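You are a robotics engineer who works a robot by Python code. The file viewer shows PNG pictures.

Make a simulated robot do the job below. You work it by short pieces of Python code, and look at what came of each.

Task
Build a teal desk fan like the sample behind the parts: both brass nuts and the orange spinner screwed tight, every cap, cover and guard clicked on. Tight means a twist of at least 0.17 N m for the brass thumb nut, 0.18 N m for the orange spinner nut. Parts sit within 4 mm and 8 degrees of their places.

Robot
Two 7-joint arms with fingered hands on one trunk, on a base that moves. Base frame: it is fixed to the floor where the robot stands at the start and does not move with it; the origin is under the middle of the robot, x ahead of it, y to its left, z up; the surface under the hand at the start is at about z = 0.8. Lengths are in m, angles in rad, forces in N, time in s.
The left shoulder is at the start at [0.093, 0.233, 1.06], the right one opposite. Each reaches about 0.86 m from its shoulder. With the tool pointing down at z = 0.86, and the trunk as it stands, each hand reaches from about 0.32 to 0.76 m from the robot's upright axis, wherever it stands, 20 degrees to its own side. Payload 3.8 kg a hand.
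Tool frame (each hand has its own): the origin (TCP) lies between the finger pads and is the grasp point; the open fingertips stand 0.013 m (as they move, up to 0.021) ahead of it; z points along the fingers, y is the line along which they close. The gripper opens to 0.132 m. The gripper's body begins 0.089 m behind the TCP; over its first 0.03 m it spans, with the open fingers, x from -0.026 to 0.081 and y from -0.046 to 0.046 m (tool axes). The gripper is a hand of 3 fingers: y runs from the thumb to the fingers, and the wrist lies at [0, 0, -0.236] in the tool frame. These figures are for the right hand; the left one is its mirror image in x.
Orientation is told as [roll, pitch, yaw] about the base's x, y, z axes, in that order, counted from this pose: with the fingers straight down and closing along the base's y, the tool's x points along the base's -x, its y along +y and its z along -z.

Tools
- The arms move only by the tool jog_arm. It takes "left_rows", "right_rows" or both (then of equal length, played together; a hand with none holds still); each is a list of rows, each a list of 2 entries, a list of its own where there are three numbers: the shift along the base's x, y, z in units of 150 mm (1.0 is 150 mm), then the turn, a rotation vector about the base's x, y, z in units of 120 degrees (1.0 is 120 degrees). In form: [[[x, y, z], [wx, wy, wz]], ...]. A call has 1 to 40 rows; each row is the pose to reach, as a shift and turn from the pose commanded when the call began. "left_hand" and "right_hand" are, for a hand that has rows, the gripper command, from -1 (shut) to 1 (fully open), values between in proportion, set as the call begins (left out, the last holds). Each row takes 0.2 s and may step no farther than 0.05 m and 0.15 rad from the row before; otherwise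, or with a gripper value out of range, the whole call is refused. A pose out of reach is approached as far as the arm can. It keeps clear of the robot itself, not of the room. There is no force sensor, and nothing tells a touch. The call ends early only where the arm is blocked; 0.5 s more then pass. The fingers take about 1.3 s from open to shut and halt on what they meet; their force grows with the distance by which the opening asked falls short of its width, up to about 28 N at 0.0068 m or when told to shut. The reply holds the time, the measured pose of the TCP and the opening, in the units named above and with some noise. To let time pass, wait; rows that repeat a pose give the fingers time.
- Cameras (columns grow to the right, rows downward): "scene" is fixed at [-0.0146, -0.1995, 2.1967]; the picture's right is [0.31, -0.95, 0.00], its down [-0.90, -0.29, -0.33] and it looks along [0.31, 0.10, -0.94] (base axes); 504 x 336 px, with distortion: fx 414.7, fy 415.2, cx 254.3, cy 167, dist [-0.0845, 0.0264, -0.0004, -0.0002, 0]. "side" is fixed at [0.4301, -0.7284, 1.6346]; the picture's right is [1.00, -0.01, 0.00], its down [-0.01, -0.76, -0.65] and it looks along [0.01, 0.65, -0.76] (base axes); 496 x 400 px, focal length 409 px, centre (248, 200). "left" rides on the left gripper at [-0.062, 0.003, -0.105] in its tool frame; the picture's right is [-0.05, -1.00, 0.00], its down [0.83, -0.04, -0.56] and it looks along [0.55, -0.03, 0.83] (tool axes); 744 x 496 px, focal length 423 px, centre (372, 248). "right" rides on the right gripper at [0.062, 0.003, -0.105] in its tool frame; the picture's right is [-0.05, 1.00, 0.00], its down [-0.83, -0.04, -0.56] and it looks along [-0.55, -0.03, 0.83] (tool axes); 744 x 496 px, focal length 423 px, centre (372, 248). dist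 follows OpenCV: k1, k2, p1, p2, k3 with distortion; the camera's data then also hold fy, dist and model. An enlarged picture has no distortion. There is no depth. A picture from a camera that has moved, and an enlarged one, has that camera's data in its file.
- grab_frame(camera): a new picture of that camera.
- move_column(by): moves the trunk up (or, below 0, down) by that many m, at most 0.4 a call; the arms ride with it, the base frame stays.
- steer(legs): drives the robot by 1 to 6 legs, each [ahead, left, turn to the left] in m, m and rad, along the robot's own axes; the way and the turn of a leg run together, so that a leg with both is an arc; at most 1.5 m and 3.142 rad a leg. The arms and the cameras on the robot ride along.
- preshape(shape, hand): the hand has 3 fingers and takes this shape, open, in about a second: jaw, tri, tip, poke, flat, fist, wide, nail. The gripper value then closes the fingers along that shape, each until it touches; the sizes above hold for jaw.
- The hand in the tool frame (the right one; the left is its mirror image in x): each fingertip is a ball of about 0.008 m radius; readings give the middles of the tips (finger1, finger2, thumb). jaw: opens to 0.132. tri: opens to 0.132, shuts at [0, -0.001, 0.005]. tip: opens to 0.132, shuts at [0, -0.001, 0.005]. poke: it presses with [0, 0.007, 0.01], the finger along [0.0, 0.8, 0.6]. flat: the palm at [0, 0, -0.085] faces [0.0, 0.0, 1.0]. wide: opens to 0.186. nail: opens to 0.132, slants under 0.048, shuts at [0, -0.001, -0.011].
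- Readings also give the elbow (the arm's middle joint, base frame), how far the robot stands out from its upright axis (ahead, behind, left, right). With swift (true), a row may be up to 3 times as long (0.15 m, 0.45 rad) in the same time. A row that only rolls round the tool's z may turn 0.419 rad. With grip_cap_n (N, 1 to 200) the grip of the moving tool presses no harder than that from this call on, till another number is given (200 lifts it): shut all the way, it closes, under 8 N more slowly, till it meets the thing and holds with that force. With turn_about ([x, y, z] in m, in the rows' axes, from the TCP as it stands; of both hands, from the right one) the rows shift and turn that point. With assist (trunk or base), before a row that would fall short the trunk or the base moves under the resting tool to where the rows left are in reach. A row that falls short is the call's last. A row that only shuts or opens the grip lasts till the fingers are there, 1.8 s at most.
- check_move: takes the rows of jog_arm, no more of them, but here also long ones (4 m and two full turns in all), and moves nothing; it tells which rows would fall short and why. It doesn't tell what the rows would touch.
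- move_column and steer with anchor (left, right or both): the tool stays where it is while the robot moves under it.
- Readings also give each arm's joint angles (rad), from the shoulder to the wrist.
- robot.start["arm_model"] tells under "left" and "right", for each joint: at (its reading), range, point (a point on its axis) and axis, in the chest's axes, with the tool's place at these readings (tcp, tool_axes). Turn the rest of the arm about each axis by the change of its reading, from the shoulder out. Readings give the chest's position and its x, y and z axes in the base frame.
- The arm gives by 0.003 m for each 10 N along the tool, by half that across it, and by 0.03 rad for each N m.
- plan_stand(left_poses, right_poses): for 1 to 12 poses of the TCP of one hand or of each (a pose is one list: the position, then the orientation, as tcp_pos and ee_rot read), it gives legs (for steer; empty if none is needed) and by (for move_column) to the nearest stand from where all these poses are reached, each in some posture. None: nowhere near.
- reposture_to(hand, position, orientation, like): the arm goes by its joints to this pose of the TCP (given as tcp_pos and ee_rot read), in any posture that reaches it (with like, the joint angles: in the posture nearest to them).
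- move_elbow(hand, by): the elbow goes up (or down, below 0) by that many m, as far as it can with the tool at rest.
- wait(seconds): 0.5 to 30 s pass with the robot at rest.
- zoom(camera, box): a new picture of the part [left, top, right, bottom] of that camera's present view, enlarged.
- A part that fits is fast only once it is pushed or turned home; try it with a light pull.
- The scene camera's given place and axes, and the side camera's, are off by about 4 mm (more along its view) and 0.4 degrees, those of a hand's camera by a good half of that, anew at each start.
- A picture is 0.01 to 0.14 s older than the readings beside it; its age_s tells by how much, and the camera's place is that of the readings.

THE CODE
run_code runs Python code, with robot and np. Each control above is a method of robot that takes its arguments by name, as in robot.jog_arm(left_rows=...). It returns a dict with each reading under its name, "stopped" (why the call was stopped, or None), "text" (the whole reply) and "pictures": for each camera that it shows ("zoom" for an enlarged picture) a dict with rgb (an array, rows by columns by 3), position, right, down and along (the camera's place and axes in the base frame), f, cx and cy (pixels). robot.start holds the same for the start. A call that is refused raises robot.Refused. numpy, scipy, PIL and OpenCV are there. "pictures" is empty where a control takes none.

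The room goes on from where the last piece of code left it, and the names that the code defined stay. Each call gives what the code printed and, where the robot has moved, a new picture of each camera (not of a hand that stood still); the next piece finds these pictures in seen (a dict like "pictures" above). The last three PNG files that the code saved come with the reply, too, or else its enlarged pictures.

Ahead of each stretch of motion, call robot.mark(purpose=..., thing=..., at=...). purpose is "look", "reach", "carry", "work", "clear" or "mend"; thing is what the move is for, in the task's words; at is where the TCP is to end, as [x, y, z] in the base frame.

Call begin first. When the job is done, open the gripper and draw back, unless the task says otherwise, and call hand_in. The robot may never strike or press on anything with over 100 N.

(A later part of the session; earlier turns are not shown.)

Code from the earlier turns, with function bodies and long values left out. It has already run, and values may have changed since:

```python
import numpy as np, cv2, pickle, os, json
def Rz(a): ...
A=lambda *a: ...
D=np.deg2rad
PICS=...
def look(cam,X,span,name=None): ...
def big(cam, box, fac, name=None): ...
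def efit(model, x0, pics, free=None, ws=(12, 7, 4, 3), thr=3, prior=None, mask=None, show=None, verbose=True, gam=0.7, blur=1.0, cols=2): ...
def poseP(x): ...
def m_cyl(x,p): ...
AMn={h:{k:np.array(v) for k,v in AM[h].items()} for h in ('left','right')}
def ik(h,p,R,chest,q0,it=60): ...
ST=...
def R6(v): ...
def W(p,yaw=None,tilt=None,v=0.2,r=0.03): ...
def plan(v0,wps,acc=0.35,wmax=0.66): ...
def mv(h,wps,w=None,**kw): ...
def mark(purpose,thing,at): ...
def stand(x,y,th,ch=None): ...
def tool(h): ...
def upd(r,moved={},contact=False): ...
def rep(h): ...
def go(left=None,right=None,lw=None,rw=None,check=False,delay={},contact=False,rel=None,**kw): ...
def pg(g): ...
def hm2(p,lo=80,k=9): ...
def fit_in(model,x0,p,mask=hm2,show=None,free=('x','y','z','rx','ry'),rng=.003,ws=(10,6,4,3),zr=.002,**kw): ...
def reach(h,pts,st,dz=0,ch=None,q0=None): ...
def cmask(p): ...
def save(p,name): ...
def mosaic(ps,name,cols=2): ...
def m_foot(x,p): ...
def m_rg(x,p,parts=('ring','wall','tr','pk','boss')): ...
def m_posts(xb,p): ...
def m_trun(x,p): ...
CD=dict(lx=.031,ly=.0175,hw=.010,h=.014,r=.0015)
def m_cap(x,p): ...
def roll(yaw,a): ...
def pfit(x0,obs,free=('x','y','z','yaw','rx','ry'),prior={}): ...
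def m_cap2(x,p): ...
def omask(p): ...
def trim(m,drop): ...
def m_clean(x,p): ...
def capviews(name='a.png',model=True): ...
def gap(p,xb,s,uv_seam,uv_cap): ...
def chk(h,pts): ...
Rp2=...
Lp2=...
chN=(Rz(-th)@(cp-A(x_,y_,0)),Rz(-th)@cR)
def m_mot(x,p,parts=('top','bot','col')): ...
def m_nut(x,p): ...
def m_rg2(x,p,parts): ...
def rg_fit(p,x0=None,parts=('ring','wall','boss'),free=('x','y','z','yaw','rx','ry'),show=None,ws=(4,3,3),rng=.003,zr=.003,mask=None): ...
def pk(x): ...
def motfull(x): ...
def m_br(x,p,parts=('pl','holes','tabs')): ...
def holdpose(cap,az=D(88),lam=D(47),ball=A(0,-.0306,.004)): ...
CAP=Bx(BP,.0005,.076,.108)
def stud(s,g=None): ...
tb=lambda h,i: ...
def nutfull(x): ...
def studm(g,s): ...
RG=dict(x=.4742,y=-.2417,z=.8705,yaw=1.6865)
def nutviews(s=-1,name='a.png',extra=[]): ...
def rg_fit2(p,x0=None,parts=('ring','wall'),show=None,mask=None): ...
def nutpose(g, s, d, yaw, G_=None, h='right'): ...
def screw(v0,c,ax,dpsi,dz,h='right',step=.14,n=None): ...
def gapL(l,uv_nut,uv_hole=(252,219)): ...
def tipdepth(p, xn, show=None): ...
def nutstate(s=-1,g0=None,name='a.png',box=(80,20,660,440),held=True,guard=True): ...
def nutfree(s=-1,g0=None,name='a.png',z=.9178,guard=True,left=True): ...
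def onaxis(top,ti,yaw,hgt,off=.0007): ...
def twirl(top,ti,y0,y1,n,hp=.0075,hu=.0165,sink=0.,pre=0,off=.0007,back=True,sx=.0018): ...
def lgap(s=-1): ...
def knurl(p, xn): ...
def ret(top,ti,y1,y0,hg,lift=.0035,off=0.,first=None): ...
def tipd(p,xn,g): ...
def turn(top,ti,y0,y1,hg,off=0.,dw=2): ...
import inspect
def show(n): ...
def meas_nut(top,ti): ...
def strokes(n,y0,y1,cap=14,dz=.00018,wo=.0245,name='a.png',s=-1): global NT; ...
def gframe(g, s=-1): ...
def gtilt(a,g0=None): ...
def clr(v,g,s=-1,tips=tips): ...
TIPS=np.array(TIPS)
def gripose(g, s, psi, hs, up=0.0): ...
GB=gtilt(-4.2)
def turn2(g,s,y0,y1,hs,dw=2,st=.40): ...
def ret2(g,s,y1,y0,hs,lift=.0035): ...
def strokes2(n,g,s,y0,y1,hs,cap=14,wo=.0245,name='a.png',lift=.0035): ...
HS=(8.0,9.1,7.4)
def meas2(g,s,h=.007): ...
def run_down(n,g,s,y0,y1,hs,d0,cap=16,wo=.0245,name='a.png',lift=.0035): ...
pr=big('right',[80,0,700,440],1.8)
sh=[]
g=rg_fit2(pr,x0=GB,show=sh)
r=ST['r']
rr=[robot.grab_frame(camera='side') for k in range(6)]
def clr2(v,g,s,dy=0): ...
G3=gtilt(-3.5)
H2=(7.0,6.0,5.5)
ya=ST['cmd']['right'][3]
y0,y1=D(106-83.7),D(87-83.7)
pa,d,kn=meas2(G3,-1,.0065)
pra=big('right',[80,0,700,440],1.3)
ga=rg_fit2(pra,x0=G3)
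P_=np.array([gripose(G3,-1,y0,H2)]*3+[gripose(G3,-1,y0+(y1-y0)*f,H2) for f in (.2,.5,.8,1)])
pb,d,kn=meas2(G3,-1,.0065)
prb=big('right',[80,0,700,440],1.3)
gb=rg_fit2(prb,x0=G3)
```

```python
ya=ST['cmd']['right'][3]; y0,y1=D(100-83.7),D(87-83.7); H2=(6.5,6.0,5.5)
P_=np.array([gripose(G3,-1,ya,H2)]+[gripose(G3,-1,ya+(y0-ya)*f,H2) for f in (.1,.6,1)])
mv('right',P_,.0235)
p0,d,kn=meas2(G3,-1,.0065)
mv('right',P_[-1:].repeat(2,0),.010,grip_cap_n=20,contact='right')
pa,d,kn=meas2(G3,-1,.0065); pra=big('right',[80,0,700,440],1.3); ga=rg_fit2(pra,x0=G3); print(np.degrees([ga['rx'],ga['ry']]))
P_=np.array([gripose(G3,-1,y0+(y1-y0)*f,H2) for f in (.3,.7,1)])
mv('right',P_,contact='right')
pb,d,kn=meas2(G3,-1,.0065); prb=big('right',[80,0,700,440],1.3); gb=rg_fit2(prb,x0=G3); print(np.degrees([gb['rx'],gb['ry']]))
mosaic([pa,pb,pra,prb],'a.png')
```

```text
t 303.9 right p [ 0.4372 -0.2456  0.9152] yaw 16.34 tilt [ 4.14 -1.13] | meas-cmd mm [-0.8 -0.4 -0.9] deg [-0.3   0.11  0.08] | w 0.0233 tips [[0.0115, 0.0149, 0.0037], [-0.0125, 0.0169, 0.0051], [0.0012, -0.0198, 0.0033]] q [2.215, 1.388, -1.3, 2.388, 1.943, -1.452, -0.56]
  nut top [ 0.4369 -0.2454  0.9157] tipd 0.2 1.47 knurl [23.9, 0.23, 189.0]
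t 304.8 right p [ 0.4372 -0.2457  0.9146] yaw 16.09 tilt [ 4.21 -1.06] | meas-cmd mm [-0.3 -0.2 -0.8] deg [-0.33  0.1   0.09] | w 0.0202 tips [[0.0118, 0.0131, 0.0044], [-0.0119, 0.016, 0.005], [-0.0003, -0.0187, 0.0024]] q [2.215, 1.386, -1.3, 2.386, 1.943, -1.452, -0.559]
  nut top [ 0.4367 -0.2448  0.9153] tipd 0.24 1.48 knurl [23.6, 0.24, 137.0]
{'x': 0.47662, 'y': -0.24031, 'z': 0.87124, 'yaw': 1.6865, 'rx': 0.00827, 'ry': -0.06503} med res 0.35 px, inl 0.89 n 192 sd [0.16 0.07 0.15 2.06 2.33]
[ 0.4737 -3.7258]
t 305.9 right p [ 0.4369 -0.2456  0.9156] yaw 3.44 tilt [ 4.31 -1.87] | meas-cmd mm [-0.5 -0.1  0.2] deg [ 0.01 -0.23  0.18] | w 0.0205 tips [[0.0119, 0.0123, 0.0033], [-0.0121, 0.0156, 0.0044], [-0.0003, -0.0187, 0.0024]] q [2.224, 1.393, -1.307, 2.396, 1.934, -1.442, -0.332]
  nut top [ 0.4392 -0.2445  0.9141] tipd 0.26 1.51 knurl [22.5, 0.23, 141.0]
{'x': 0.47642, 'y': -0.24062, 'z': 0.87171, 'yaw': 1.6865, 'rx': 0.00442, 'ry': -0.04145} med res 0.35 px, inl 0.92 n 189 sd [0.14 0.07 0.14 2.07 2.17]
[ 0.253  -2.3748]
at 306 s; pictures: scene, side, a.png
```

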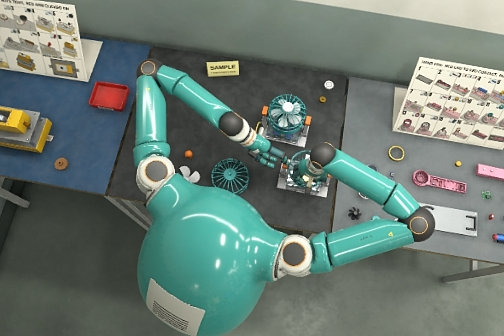

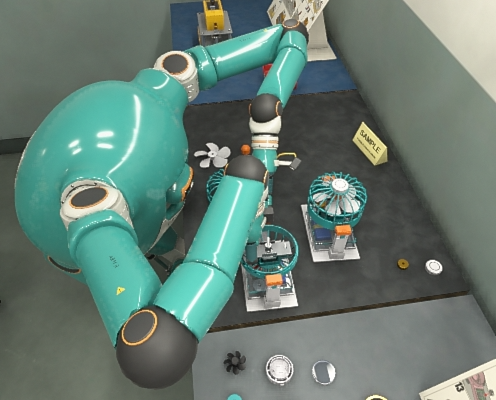

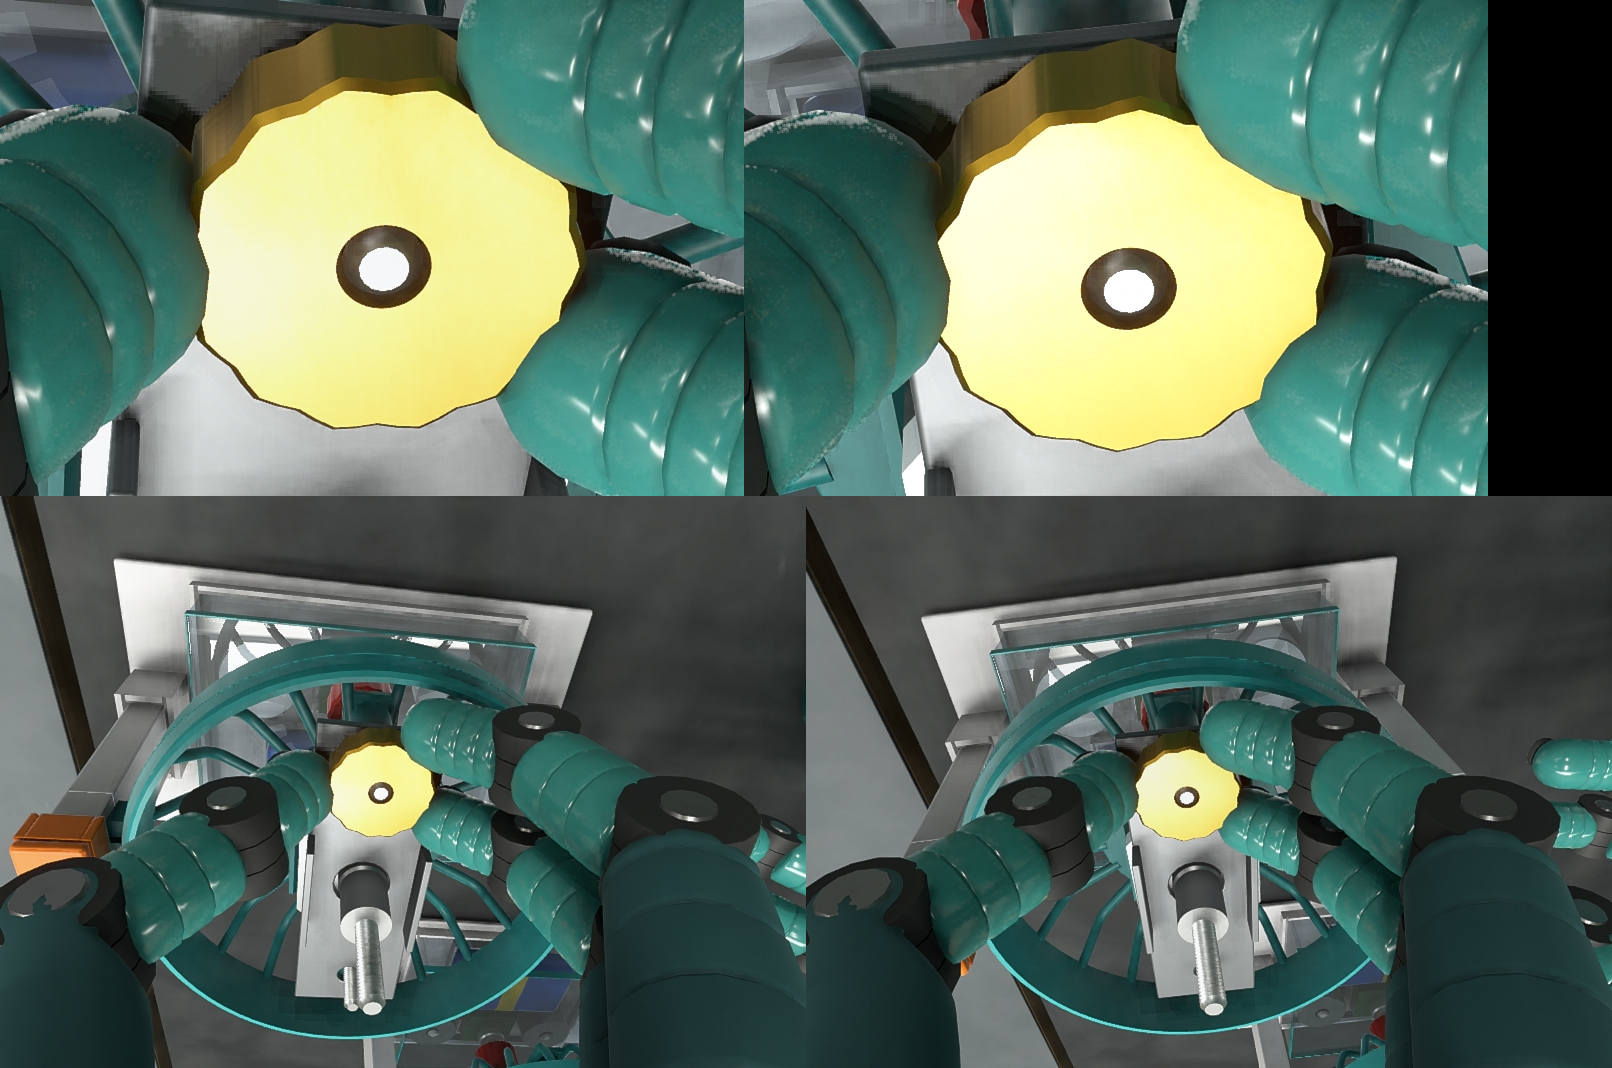

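```python
P_=np.array([gripose(G3,-1,D(y-83.7),H2) for y in (87,85,82)])
mv('right',P_,.006,grip_cap_n=200,contact='right')
pb,d,kn=meas2(G3,-1,.0065); q1=big('right',[20,0,740,440],1.5)
mark('clear','brass thumb nut',P_[-1][:3]+A(0,0,.03))
mv('right',P_[-1:],.024)
q2=big('right',[20,0,740,440],1.5); pc,d,kn=meas2(G3,-1,.0065)
def camshift(q1,q2,z=.8003):
    g1=cv2.cvtColor(q1['rgb'],cv2.COLOR_RGB2GRAY); g2=cv2.cvtColor(q2['rgb'],cv2.COLOR_RGB2GRAY)
    m=(~cmask(q1)).astype(np.uint8); m=cv2.erode(m,np.ones((25,25)))
    p1=cv2.goodFeaturesToTrack(g1,200,.01,8,mask=m); p2,st,er=cv2.calcOpticalFlowPyrLK(g1,g2,p1,None,winSize=(21,21))
    return p1[st>0],p2[st>0]
a,b=camshift(q1,q2); im=q1['rgb'].copy()
for u,v in zip(a,b): cv2.line(im,tuple(int(k) for k in u),tuple(int(k) for k in u+(v-u)*10),(255,0,0),1); cv2.circle(im,tuple(int(k) for k in u),2,(255,255,0),-1)
save(im,'a.png'); mosaic([pb,pc],'b.png')
```

```text
t 307.0 right p [ 0.4366 -0.2455  0.9154] yaw -1.56 tilt [ 4.7  -2.54] | meas-cmd mm [-0.7 -0.   0. ] deg [ 0.01  0.05 -0.13] | w 0.0202 tips [[0.0118, 0.0106, 0.0033], [-0.0122, 0.0149, 0.0042], [0.0003, -0.0179, 0.0023]] q [2.225, 1.403, -1.306, 2.409, 1.927, -1.431, -0.243]
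  nut top [ 0.441  -0.2443  0.9128] tipd 0.25 1.53 knurl [22.9, 0.24, 132.0]
t 307.6 right p [ 0.4374 -0.2455  0.9154] yaw -1.57 tilt [ 4.65 -2.41] | meas-cmd mm [-0.7  0.   0. ] deg [-0.04  0.06 -0.14] | w 0.0223 tips [[0.0122, 0.0132, 0.0028], [-0.0119, 0.0179, 0.0051], [-0.0004, -0.019, 0.0025]] q [2.225, 1.403, -1.306, 2.41, 1.927, -1.431, -0.241]
  nut top [ 0.4406 -0.2449  0.9127] tipd 1.84 1.51 knurl [0.5, 0.12, 99.0]
at 308 s; pictures: scene, right, side, a.png, b.png
```

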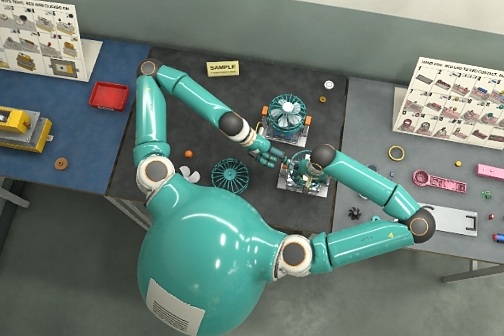

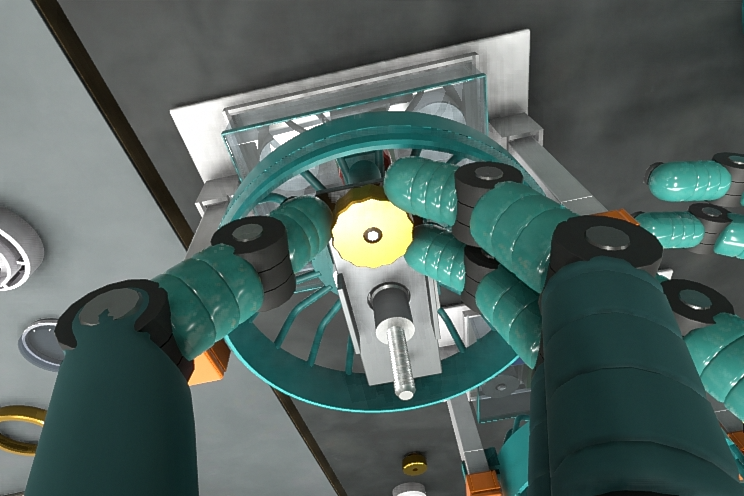

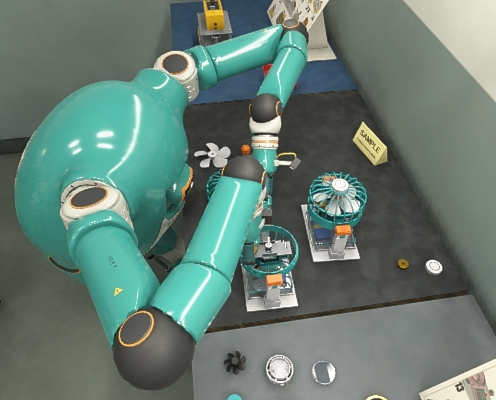

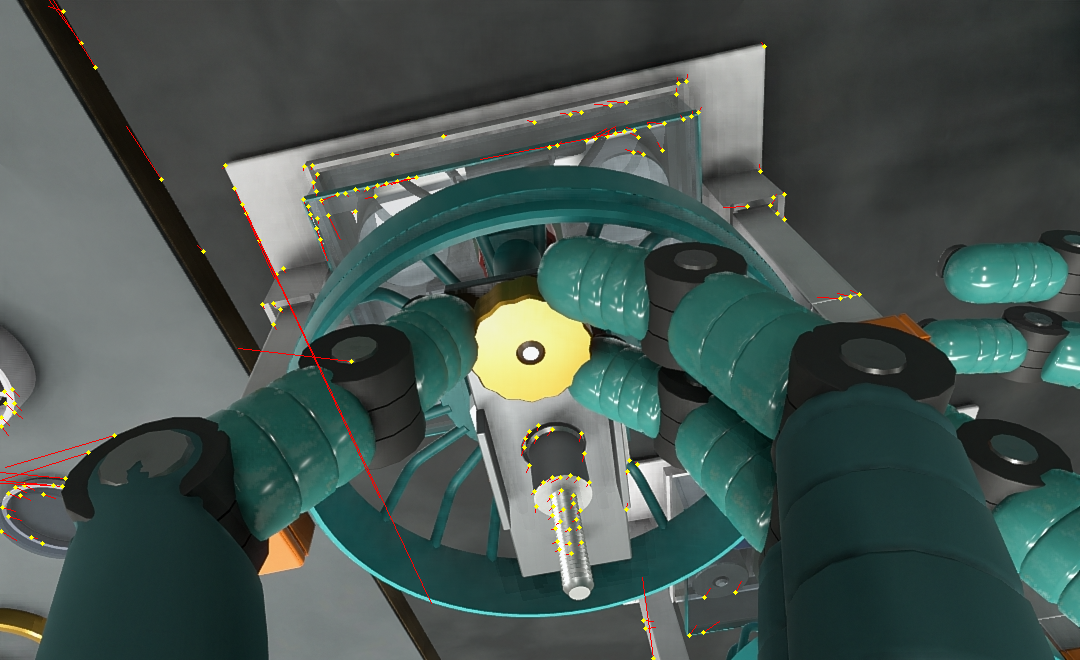

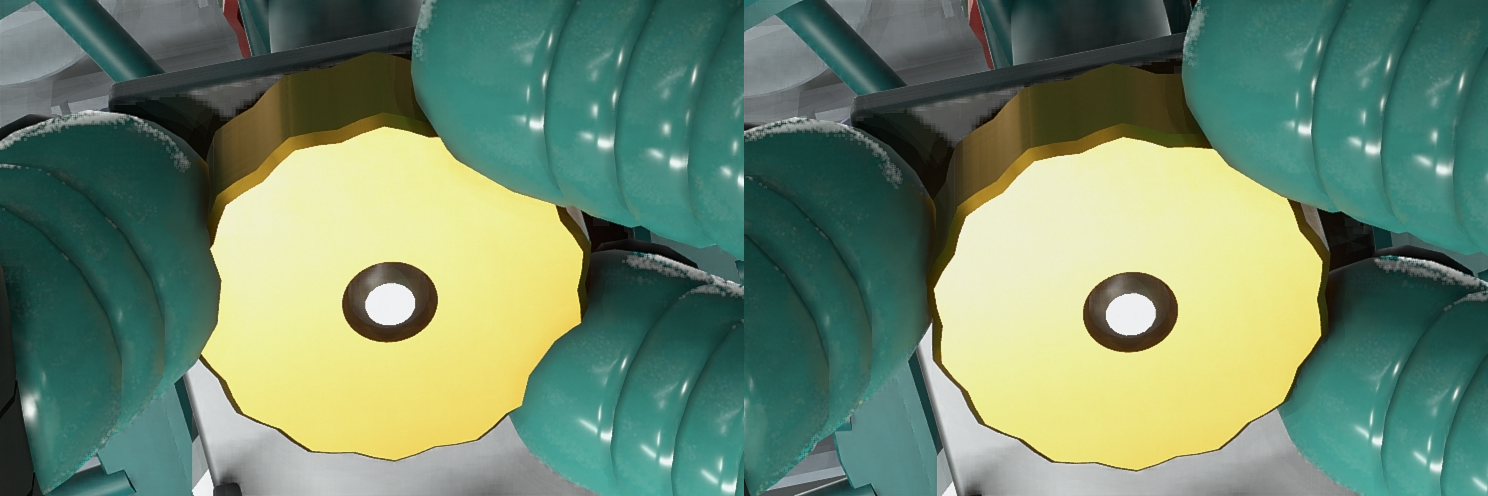

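```python
print(Rp2); print(Lp2); print(chN)
sA=stud(1)
Rq={'n2':(0.7935,-0.2225,0.8137,0),'A46':(*sA[:2],.92,46),'A-50':(*sA[:2],.92,-50),'bl':(0.3315,0.1553,.815,40),'sp':(.428,.176,.815,40),'fg':(.3884,.0055,.86,20),'top':(.475,-.241,1.0,0),'sh90':(.475,-.241,.945,100),'sh-90':(.475,-.241,.945,-100),'bd':(.865,-.229,.812,0)}
Lq={'bl':(0.3315,0.1553,.815,0),'sp':(.428,.176,.815,0),'fg':(.3884,.0055,.86,-30),'sh':(.475,-.241,.96,-40),'top':(.475,-.241,1.0,-40)}
for st in [(0.1184,-0.0285,-0.206),(0.1184,-0.0285,-0.1),(0.1184,-0.0285,0.0),(0.1184,-0.0285,0.1),(0.12,0.03,0.1),(0.12,0.0,0.1),(0.12,0.0,0.15),(0.12,0.03,0.2)]:
    print(st,'\n  R',reach('right',Rq,st,ch=chN),'\n  L',reach('left',Lq,st,ch=chN))
```

```text
{'nut1': (0.666, -0.249, 0.814, 0), 'nut2': (0.7935, -0.2225, 0.814, 0), 'n2up': (0.7935, -0.2225, 0.87, 0), 'badge': (0.865, -0.229, 0.814, 0), 'A50': (np.float64(0.5087816284070319), np.float64(-0.2367408247650445), 0.915, 50), 'Am': (np.float64(0.5087816284070319), np.float64(-0.2367408247650445), 0.915, -10), 'B': (np.float64(0.43721837159296806), np.float64(-0.2446591752349555), 0.915, 20), 'Bm': (np.float64(0.43721837159296806), np.float64(-0.2446591752349555), 0.915, -35), 'top': (np.float64(0.473), np.float64(-0.2407), 0.99, 0), 'blade': (0.3315, 0.1553, 0.814, 20), 'spin': (0.428, 0.176, 0.814, 20), 'fg': (0.3884, 0.0055, 0.82, 20), 'brk': (0.785, -0.1345, 0.814, 69)}
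{'motor': (0.518, 0.024, 0.825, 7), 'brk': (0.785, -0.1345, 0.814, 69), 'brkup': (0.76, -0.05, 0.95, 60), 'work': (np.float64(0.473), np.float64(-0.2407), 0.91, 6), 'top': (np.float64(0.473), np.float64(-0.2407), 0.98, 6), 'blade': (0.3315, 0.1553, 0.814, 0), 'spin': (0.428, 0.176, 0.814, 0), 'fg': (0.3884, 0.0055, 0.82, 0)}
(array([0.0482, 0.0001, 1.0439]), array([[ 0.87  , -0.0038,  0.493 ],
       [ 0.0033,  1.    ,  0.0019],
       [-0.493 ,  0.    ,  0.87  ]]))
(0.1184, -0.0285, -0.206) 
  R n2:X8/0 A46:0.42(j4) A-50:0.42(j4) bl:0.29(j2) sp:0.29(j2) fg:0.42(j4) top:0.34(j6) sh90:0.32(j4) sh-90:0.32(j4) bd:X73/2 
  L bl:X102/15 sp:X41/7 fg:X14/2 sh:0.44(j6) top:0.38(j6)
(0.1184, -0.0285, -0.1) 
  R n2:0.38(j4) A46:0.32(j4) A-50:0.32(j4) bl:0.37(j2) sp:0.40(j2) fg:0.34(j4) top:0.31(j6) sh90:0.23(j4) sh-90:0.23(j4) bd:X49/1 
  L bl:X86/13 sp:X28/4 fg:0.00(j4) sh:0.43(j6) top:0.37(j6)
(0.1184, -0.0285, 0.0) 
  R n2:0.52(j6) A46:0.24(j4) A-50:0.24(j4) bl:0.46(j2) sp:0.51(j2) fg:0.26(j4) top:0.25(j4) sh90:0.15(j4) sh-90:0.15(j4) bd:X27/1 
  L bl:X71/11 sp:X14/2 fg:0.07(j4) sh:0.41(j1) top:0.35(j1)
(0.1184, -0.0285, 0.1) 
  R n2:0.54(j6) A46:0.16(j4) A-50:0.16(j4) bl:0.54(j2) sp:0.60(j6) fg:0.18(j4) top:0.18(j4) sh90:0.08(j4) sh-90:0.08(j4) bd:X4/0 
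  L bl:X56/8 sp:0.00(j4) fg:0.15(j4) sh:0.38(j1) top:0.32(j1)
(0.12, 0.03, 0.1) 
  R n2:0.55(j6) A46:0.16(j4) A-50:0.16(j4) bl:0.41(j4) sp:0.62(j6) fg:0.01(j4) top:0.20(j4) sh90:0.09(j4) sh-90:0.09(j4) bd:X3/0 
  L bl:X39/6 sp:0.03(j4) fg:0.31(j4) sh:0.20(j2) top:0.17(j2)
(0.12, 0.0, 0.1) 
  R n2:0.55(j6) A46:0.15(j4) A-50:0.15(j4) bl:0.53(j4) sp:0.61(j6) fg:0.09(j4) top:0.18(j4) sh90:0.08(j4) sh-90:0.07(j4) bd:X2/0 
  L bl:X49/7 sp:0.00(j4) fg:0.22(j4) sh:0.34(j2) top:0.28(j1)
(0.12, 0.0, 0.15) 
  R n2:0.56(j6) A46:0.12(j4) A-50:0.12(j4) bl:0.49(j4) sp:0.61(j6) fg:0.06(j4) top:0.15(j4) sh90:0.05(j4) sh-90:0.04(j4) bd:0.21(j4) 
  L bl:X42/6 sp:0.04(j4) fg:0.26(j4) sh:0.27(j2) top:0.25(j1)
(0.12, 0.03, 0.2) 
  R n2:0.57(j6) A46:0.10(j4) A-50:0.10(j4) bl:0.34(j4) sp:0.54(j4) fg:X10/1 top:0.15(j4) sh90:0.04(j4) sh-90:0.04(j4) bd:0.36(j4) 
  L bl:X24/4 sp:0.11(j4) fg:0.39(j4) sh:0.02(j2) top:X4/1
at 308 s; pictures: none, as the robot has not moved
```

```python
mosaic([PICS[k] for k in ['left_bl','left_sp','left_fg','left_fg2']],'a.png'); mosaic([PICS[k] for k in ['left_fg3','r_bd','r_sam','sam_l']],'b.png')
```

```text
scaled b.png 0.919
at 308 s; pictures: a.png, b.png
```

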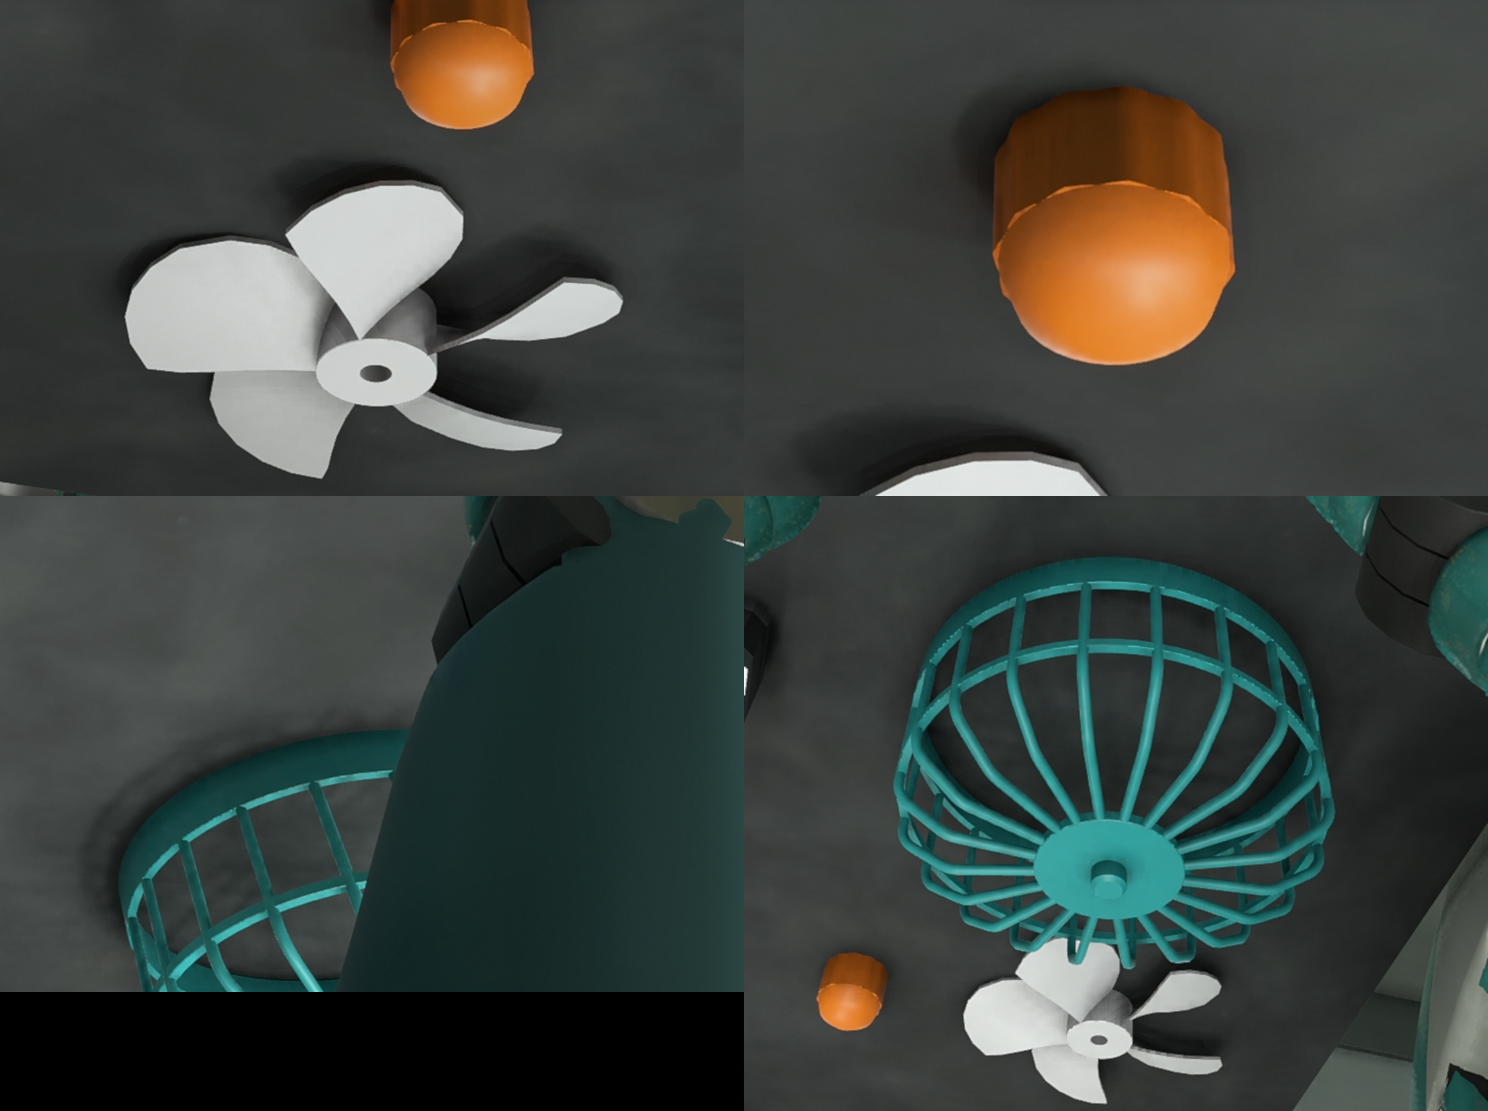

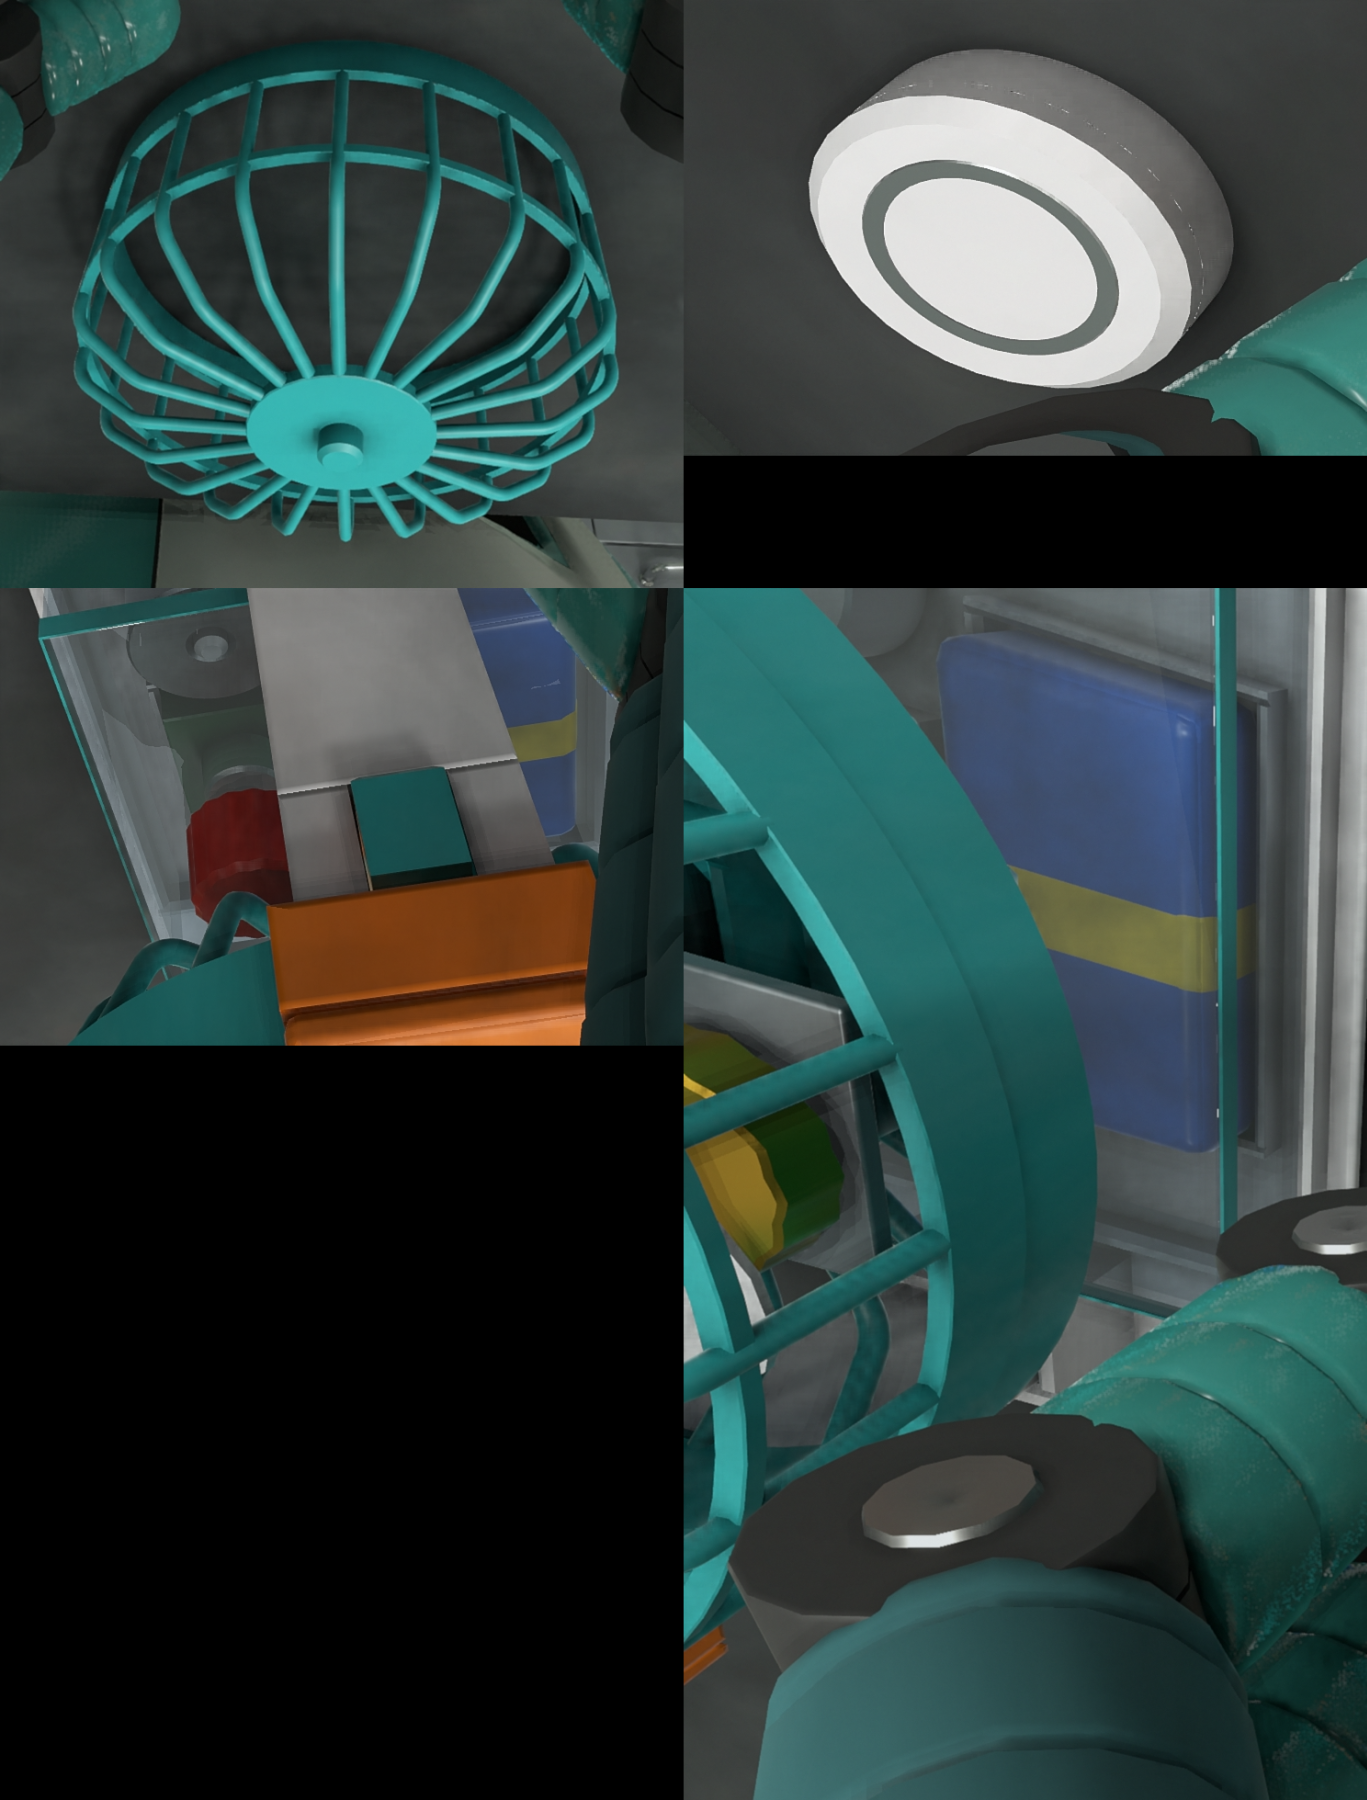

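```python
def ikv(h,v,st,ch=None,q0=None,dz=0):
    cp,cR=stand(*st,ch=ch or chN); q=np.array(ST['r'][h+'_joint angles']) if q0 is None else q0; lo,hi=AMn[h]['range'].T
    q,ep,er,el=ik(h,v[:3],R6(v),(cp+A(0,0,dz),cR),q.copy(),90); mg=np.minimum(q-lo,hi-q)
    return q,'err %.1f/%.1f margin %.2f(j%d) q %s el %s'%(ep*1000,np.degrees(er),mg.min(),mg.argmin()+1,q.round(2),np.round(el,2))
print(AMn['left']['range'].T,AMn['right']['range'].T)
for hd in (-.206,0,.1):
    st=(0.1184,-0.0285,hd)
    for az,lam in ((87,43),(100,43),(110,43)):
        print(hd,az,lam,ikv('left',holdpose(CAP,D(az),D(lam)),st)[1])
CAP2=CAP+(poseP(RG)-CAP)*A(2,2,0); print(CAP2)
for az in (-87,-70,-100): 
    v=holdpose(CAP2,D(az),D(43)); v[3]+=2*np.pi*(v[3]<-2.5); print(az,np.round(v,3),ikv('right',v,(0.1184,-0.0285,.1))[1])
```

```text
[[-1.1519 -0.4014 -2.5656  0.0349 -2.8623 -2.0071 -3.002 ]
 [ 2.9671  2.5656  2.5656  2.5133  2.8623  2.0071  3.002 ]] [[-1.1519 -0.4014 -2.5656  0.0349 -2.8623 -2.0071 -3.002 ]
 [ 2.9671  2.5656  2.5656  2.5133  2.8623  2.0071  3.002 ]]
-0.206 87 43 err 0.0/0.0 margin 0.08(j4) q [ 1.89  1.12 -1.14  2.43 -1.75  0.89  0.42] el [0.56 0.31 1.06]
-0.206 100 43 err 0.2/0.0 margin 0.00(j4) q [ 1.3   0.43 -0.44  2.51 -2.12  1.87  0.45] el [0.51 0.18 0.84]
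-0.206 110 43 err 11.2/1.4 margin 0.00(j4) q [ 1.33  0.33 -0.5   2.51 -2.28  2.01  0.6 ] el [0.51 0.15 0.84]
0 87 43 err 0.0/0.0 margin 0.27(j4) q [ 1.99  0.88 -1.22  2.25 -1.66  0.86  0.25] el [0.52 0.32 1.07]
0 100 43 err 0.0/0.0 margin 0.15(j4) q [ 1.98  0.83 -1.19  2.36 -1.94  1.    0.7 ] el [0.52 0.3  1.06]
0 110 43 err 0.0/0.0 margin 0.09(j4) q [ 2.    0.76 -1.19  2.43 -2.1   1.16  1.  ] el [0.53 0.28 1.06]
0.1 87 43 err 0.0/0.0 margin 0.36(j4) q [ 2.02  0.76 -1.23  2.16 -1.61  0.86  0.15] el [0.49 0.32 1.06]
0.1 100 43 err 0.0/0.0 margin 0.23(j4) q [ 2.02  0.73 -1.22  2.28 -1.9   0.96  0.61] el [0.5  0.31 1.06]
0.1 110 43 err 0.0/0.0 margin 0.17(j4) q [ 2.03  0.67 -1.22  2.35 -2.07  1.11  0.93] el [0.5  0.29 1.06]
[ 0.4845 -0.3177  0.9125]
-87 [ 0.486 -0.343  0.903  3.194  0.749  0.039] err 137.5/15.5 margin 0.00(j6) q [ 0.83  1.    0.79  2.49  2.24 -2.01 -3.  ] el [ 0.38 -0.5   0.88]
-70 [ 0.493 -0.341  0.903  3.491  0.705  0.257] err 0.0/0.0 margin 0.33(j5) q [ 2.08  2.13 -1.73  1.96  2.53 -1.43  1.43] el [ 0.26 -0.56  1.13]
-100 [ 0.48  -0.342  0.903  2.967  0.739 -0.13 ] err 105.7/13.1 margin 0.00(j6) q [ 0.7   0.99  0.89  2.51  2.12 -2.01 -3.  ] el [ 0.35 -0.51  0.87]
at 308 s; pictures: none, as the robot has not moved
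```

```python
vr=ST['cmd']['right'].copy(); vl=ST['cmd']['left'].copy(); VLH=vl.copy()
ST['con']['right']=False; ST['con']['left']=False
c0=A(0.1184,-0.0285,0); tgt=A(0.765,-0.232,.975); pre=c0+Rz(-.306)@(tgt-c0); print(pre)
mark('clear','brass thumb nut',pre)
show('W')
Pr=plan(vr,[W(vr[:3]+A(0,0,.03),-2,tilt=(2,-2)) if False else dict(p=vr[:3]+A(0,-.002,.055),yaw=vr[3],tilt=(vr[4]/2,vr[5]/2),r=.02),dict(p=pre,yaw=-.306+D(10),tilt=(0,0))])
print(np.round(Pr,3))
```

```text
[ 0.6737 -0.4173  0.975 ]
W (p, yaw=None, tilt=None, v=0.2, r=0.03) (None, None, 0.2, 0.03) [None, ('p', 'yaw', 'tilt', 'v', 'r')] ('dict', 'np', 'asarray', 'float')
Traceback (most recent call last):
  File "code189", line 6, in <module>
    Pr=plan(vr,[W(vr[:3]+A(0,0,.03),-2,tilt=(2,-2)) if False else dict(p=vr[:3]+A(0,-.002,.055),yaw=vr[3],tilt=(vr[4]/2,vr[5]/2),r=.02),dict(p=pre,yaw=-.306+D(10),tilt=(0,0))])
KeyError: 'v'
at 308 s; pictures: none, as the robot has not moved
```

```python
Pr=plan(vr,[W(vr[:3]+A(0,-.002,.06),vr[3],(vr[4]/2,vr[5]/2),r=.015),W(pre,-.306+D(10),(0,0))])
print(np.round(Pr,3))
Pl=plan(vl,[W(vl[:3]+A(0,.003,.024),v=.08)]); print(np.round(Pl,3))
go(left=Pl,right=Pr,check=True)
```

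```text
[[ 0.437 -0.246  0.922 -0.027  0.077 -0.04 ]
 [ 0.437 -0.246  0.941 -0.027  0.064 -0.033]
 [ 0.441 -0.25   0.972 -0.029  0.042 -0.022]
 [ 0.471 -0.272  0.975 -0.042  0.035 -0.018]
 [ 0.502 -0.294  0.975 -0.056  0.029 -0.015]
 [ 0.533 -0.317  0.975 -0.07   0.024 -0.012]
 [ 0.564 -0.339  0.975 -0.083  0.019 -0.01 ]
 [ 0.596 -0.361  0.975 -0.097  0.013 -0.007]
 [ 0.627 -0.384  0.975 -0.111  0.008 -0.004]
 [ 0.653 -0.402  0.975 -0.122  0.004 -0.002]
 [ 0.668 -0.414  0.975 -0.129  0.001 -0.   ]
 [ 0.674 -0.417  0.975 -0.131  0.     0.   ]]
[[ 0.466 -0.14   0.9   -0.054 -0.75   0.041]
 [ 0.466 -0.139  0.913 -0.054 -0.75   0.041]
 [ 0.466 -0.138  0.919 -0.054 -0.75   0.041]]
12 rows: every row is in reach
left fingertips at the last pose, as now bent (base frame): [[0.479, -0.12, 0.895], [0.455, -0.119, 0.895], [0.465, -0.163, 0.938]]
right fingertips at the last pose, as now bent (base frame): [[0.663, -0.403, 0.971], [0.688, -0.401, 0.968], [0.671, -0.436, 0.971]]
at 308 s; pictures: scene, side
```

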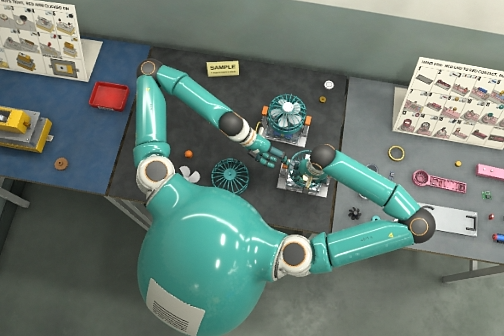

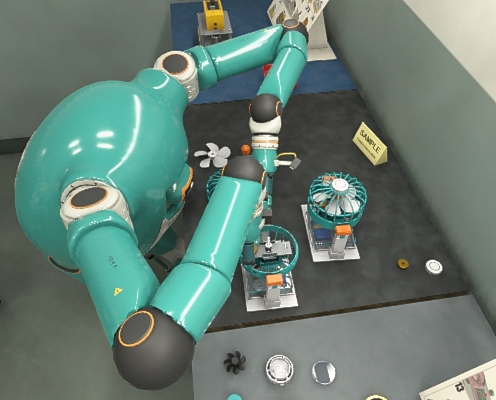

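```python
go(left=Pl,right=Pr,rw=.0272,delay={'left':2})
mark('reach','second brass thumb nut',tgt)
yl=ST['yaw']['left']; yr=ST['yaw']['right']
r=robot.steer(legs=[[0,0,.306]],anchor='left'); ST['yaw']['right']=yr+.306
upd(r,{'left':1000,'right':1000}); print(r['stopped'],r['robot x, y, heading'],r['chest position'],r['trunk travel left (down, up)']); rep('left'); rep('right'); print(ST['cmd'])
```

```text
t 310.5 left p [ 0.4665 -0.1383  0.9186] yaw -3.11 tilt [-42.95   2.35] | meas-cmd mm [-0.1 -1.4 -0.5] deg [-0.03  0.04 -0.07] | w 0.0443 tips [[-0.0123, 0.0297, 0.0048], [0.0125, 0.0299, 0.0056], [-0.0004, -0.0307, 0.0035]] q [2.019, 1.171, -1.22, 2.435, -1.67, 0.831, 0.419]
t 310.5 right p [ 0.6743 -0.4174  0.974 ] yaw -7.53 tilt [0.02 0.12] | meas-cmd mm [ 1.  -0.  -1.6] deg [0.01 0.04 0.2 ] | w 0.0278 tips [[0.0123, 0.0216, 0.0048], [-0.0123, 0.0212, 0.0046], [0.0004, -0.0218, 0.0044]] q [2.25, 1.127, -1.401, 1.159, 1.801, -1.77, -1.091]
None [0.1202, -0.0292, 0.104] [0.1666, -0.0247, 1.0449] [-0.347, 0.135]
t 313.5 left p [ 0.4664 -0.1392  0.9193] yaw -2.80 tilt [-42.88   2.11] | meas-cmd mm [-0.1 -0.9  0.7] deg [ 0.31  0.07 -0.24] | w 0.0443 tips [[-0.0123, 0.0297, 0.0048], [0.0125, 0.0299, 0.0056], [-0.0004, -0.0307, 0.0035]] q [2.079, 0.789, -1.255, 2.161, -1.552, 0.833, 0.154]
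t 313.5 right p [ 0.7648 -0.2338  0.9729] yaw 9.83 tilt [-0.04  0.12] | meas-cmd mm [ 90.5 183.5  -1.1] deg [17.35 -0.06 -0.  ] | w 0.0278 tips [[0.0123, 0.0216, 0.0048], [-0.0123, 0.0212, 0.0046], [0.0004, -0.0218, 0.0044]] q [2.239, 1.126, -1.403, 1.164, 1.799, -1.759, -1.089]
{'right': array([ 0.7648, -0.2338,  0.9729,  0.1715, -0.0006,  0.002 ]), 'left': array([ 0.4664, -0.1392,  0.9193, -0.0489, -0.7484,  0.0369])}
at 314 s; pictures: scene, right, left, side
```

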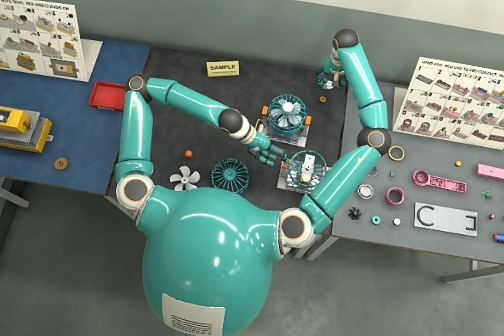

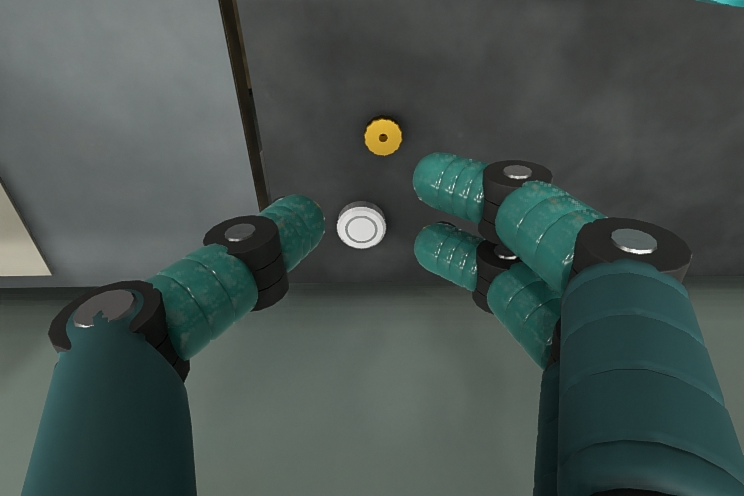

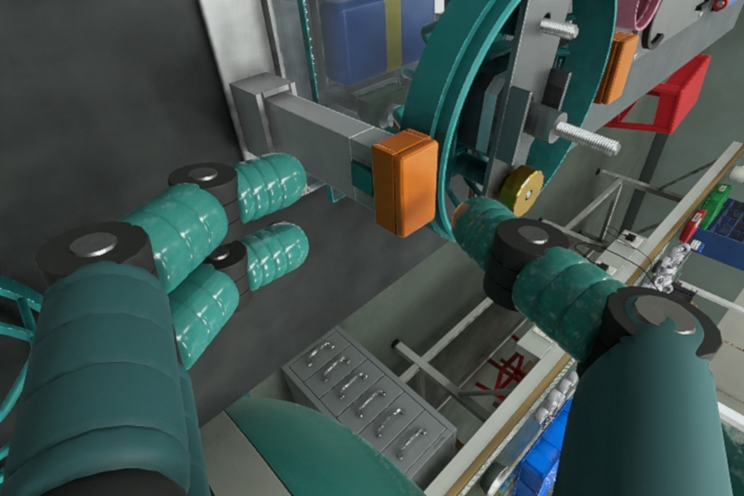

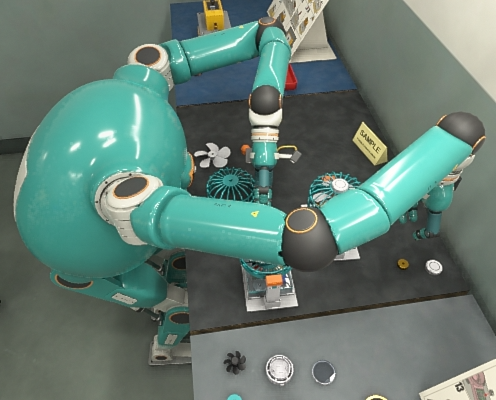

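```python
sh=[]
pn=look('right',A(0.7935,-0.2225,.81),.05,'r_n2b')
x2=fit_in(m_nut,dict(x=.7935,y=-.2225,z=.8003,yaw=0),[pn],free=['x','y'],ws=(6,4,3),mask=hm2,zr=0,rng=.004,show=sh)
pb=look('right',A(0.865,-0.229,.808),.06,'r_bd2'); sh.append(pb)
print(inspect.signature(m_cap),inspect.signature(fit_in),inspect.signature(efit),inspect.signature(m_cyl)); print(CD)
pl=look('left',stud(-1)+A(0,0,-.006),.06); sh.append(pl); sh.append(look('left',stud(1)+A(0,0,-.006),.06))
mosaic(sh,'a.png')
```

```text
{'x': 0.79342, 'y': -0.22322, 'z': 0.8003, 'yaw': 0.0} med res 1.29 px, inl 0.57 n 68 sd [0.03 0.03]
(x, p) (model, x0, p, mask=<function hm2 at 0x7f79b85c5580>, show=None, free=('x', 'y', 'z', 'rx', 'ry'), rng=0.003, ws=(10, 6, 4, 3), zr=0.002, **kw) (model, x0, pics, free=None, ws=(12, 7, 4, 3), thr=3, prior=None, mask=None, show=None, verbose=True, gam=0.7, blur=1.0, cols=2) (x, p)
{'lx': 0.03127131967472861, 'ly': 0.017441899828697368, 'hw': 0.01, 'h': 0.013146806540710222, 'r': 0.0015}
at 314 s; pictures: a.png
```

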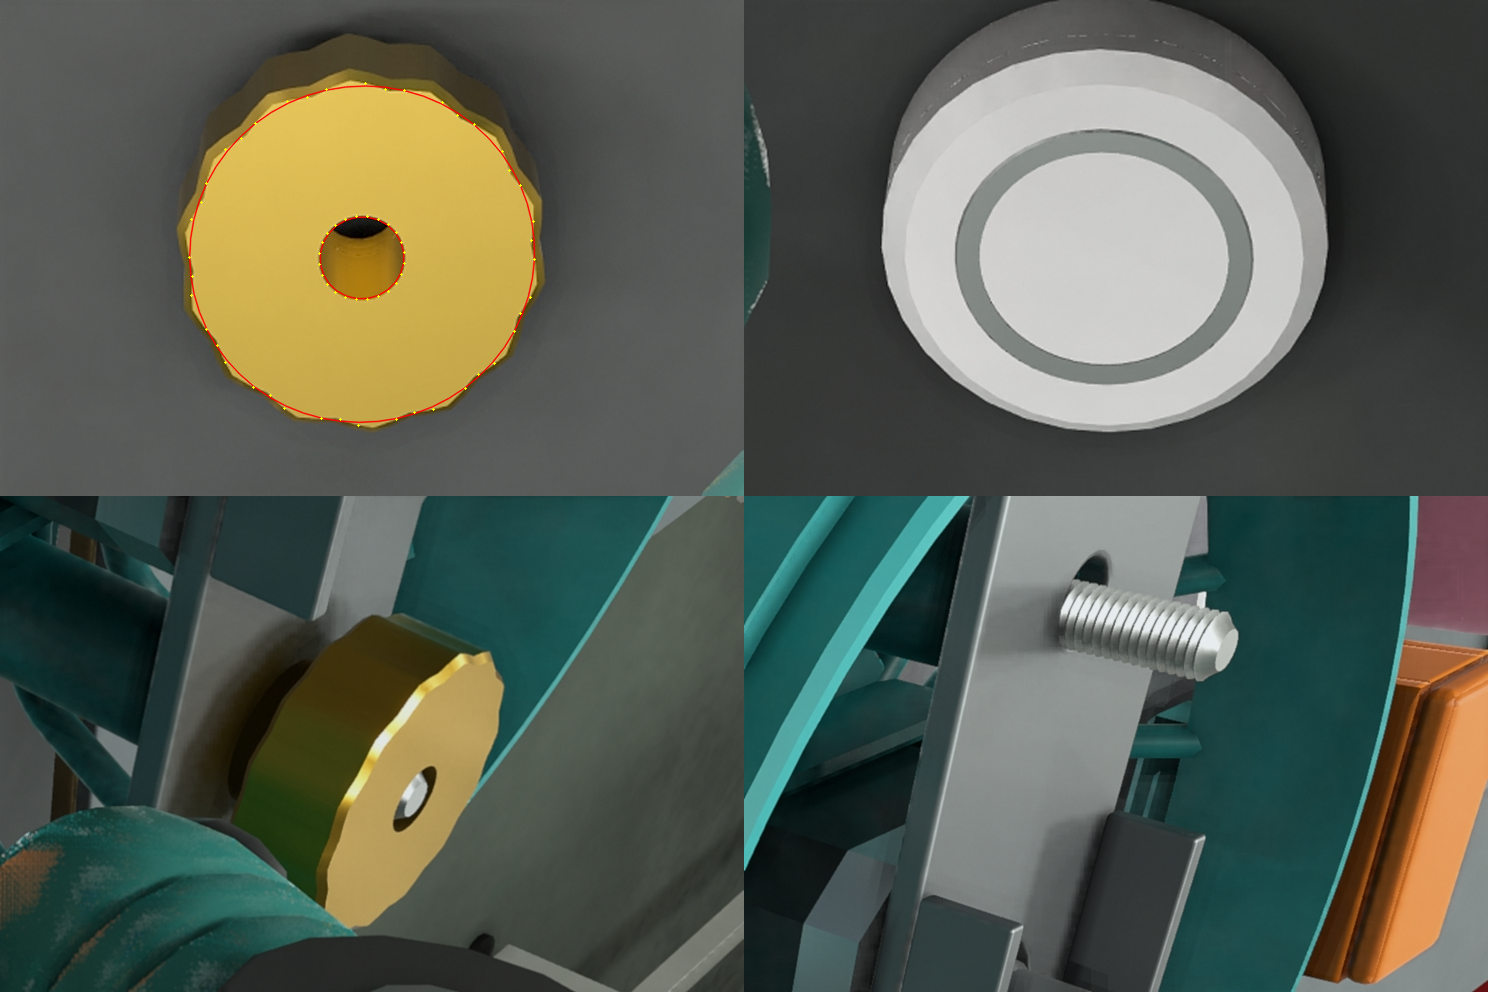

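```python
N2=A(.7934,-.2230,.8137); yw=D(6)
mark('reach','second brass thumb nut',N2)
mv('right',[W(N2+A(0,0,.04),yw,roll(yw,D(1.5)),r=.02),W(N2,v=.08)],.034)
sh=[]; pn=look('right',N2,.06)
x2=fit_in(m_nut,dict(x=N2[0],y=N2[1],z=.8003,yaw=0),[pn],free=['x','y','z'],ws=(6,4,3),mask=hm2,zr=0,rng=.003,prior=dict(z=.001),show=sh)
tp,R=tool('right'); print('nut in tool',R.T@(poseP(x2)-tp)*1000); mosaic(sh,'a.png')
```

```text
t 315.5 right p [ 0.794  -0.2234  0.8142] yaw 6.19 tilt [1.4  0.22] | meas-cmd mm [ 1.  -0.6  0.8] deg [ 0.31 -0.15  0.11] | w 0.0354 tips [[0.0113, 0.0252, 0.0053], [-0.0118, 0.0248, 0.0051], [0.0001, -0.0264, 0.003]] q [1.977, 1.026, -1.433, 1.107, 1.728, -1.473, -1.066]
{'x': 0.79254, 'y': -0.22326, 'z': 0.80098, 'yaw': 0.0} med res 0.52 px, inl 0.60 n 75 sd [0.12 0.03 0.21]
nut in tool [ 1.4234 -0.0592 13.2078]
at 316 s; pictures: scene, right, side, a.png
```

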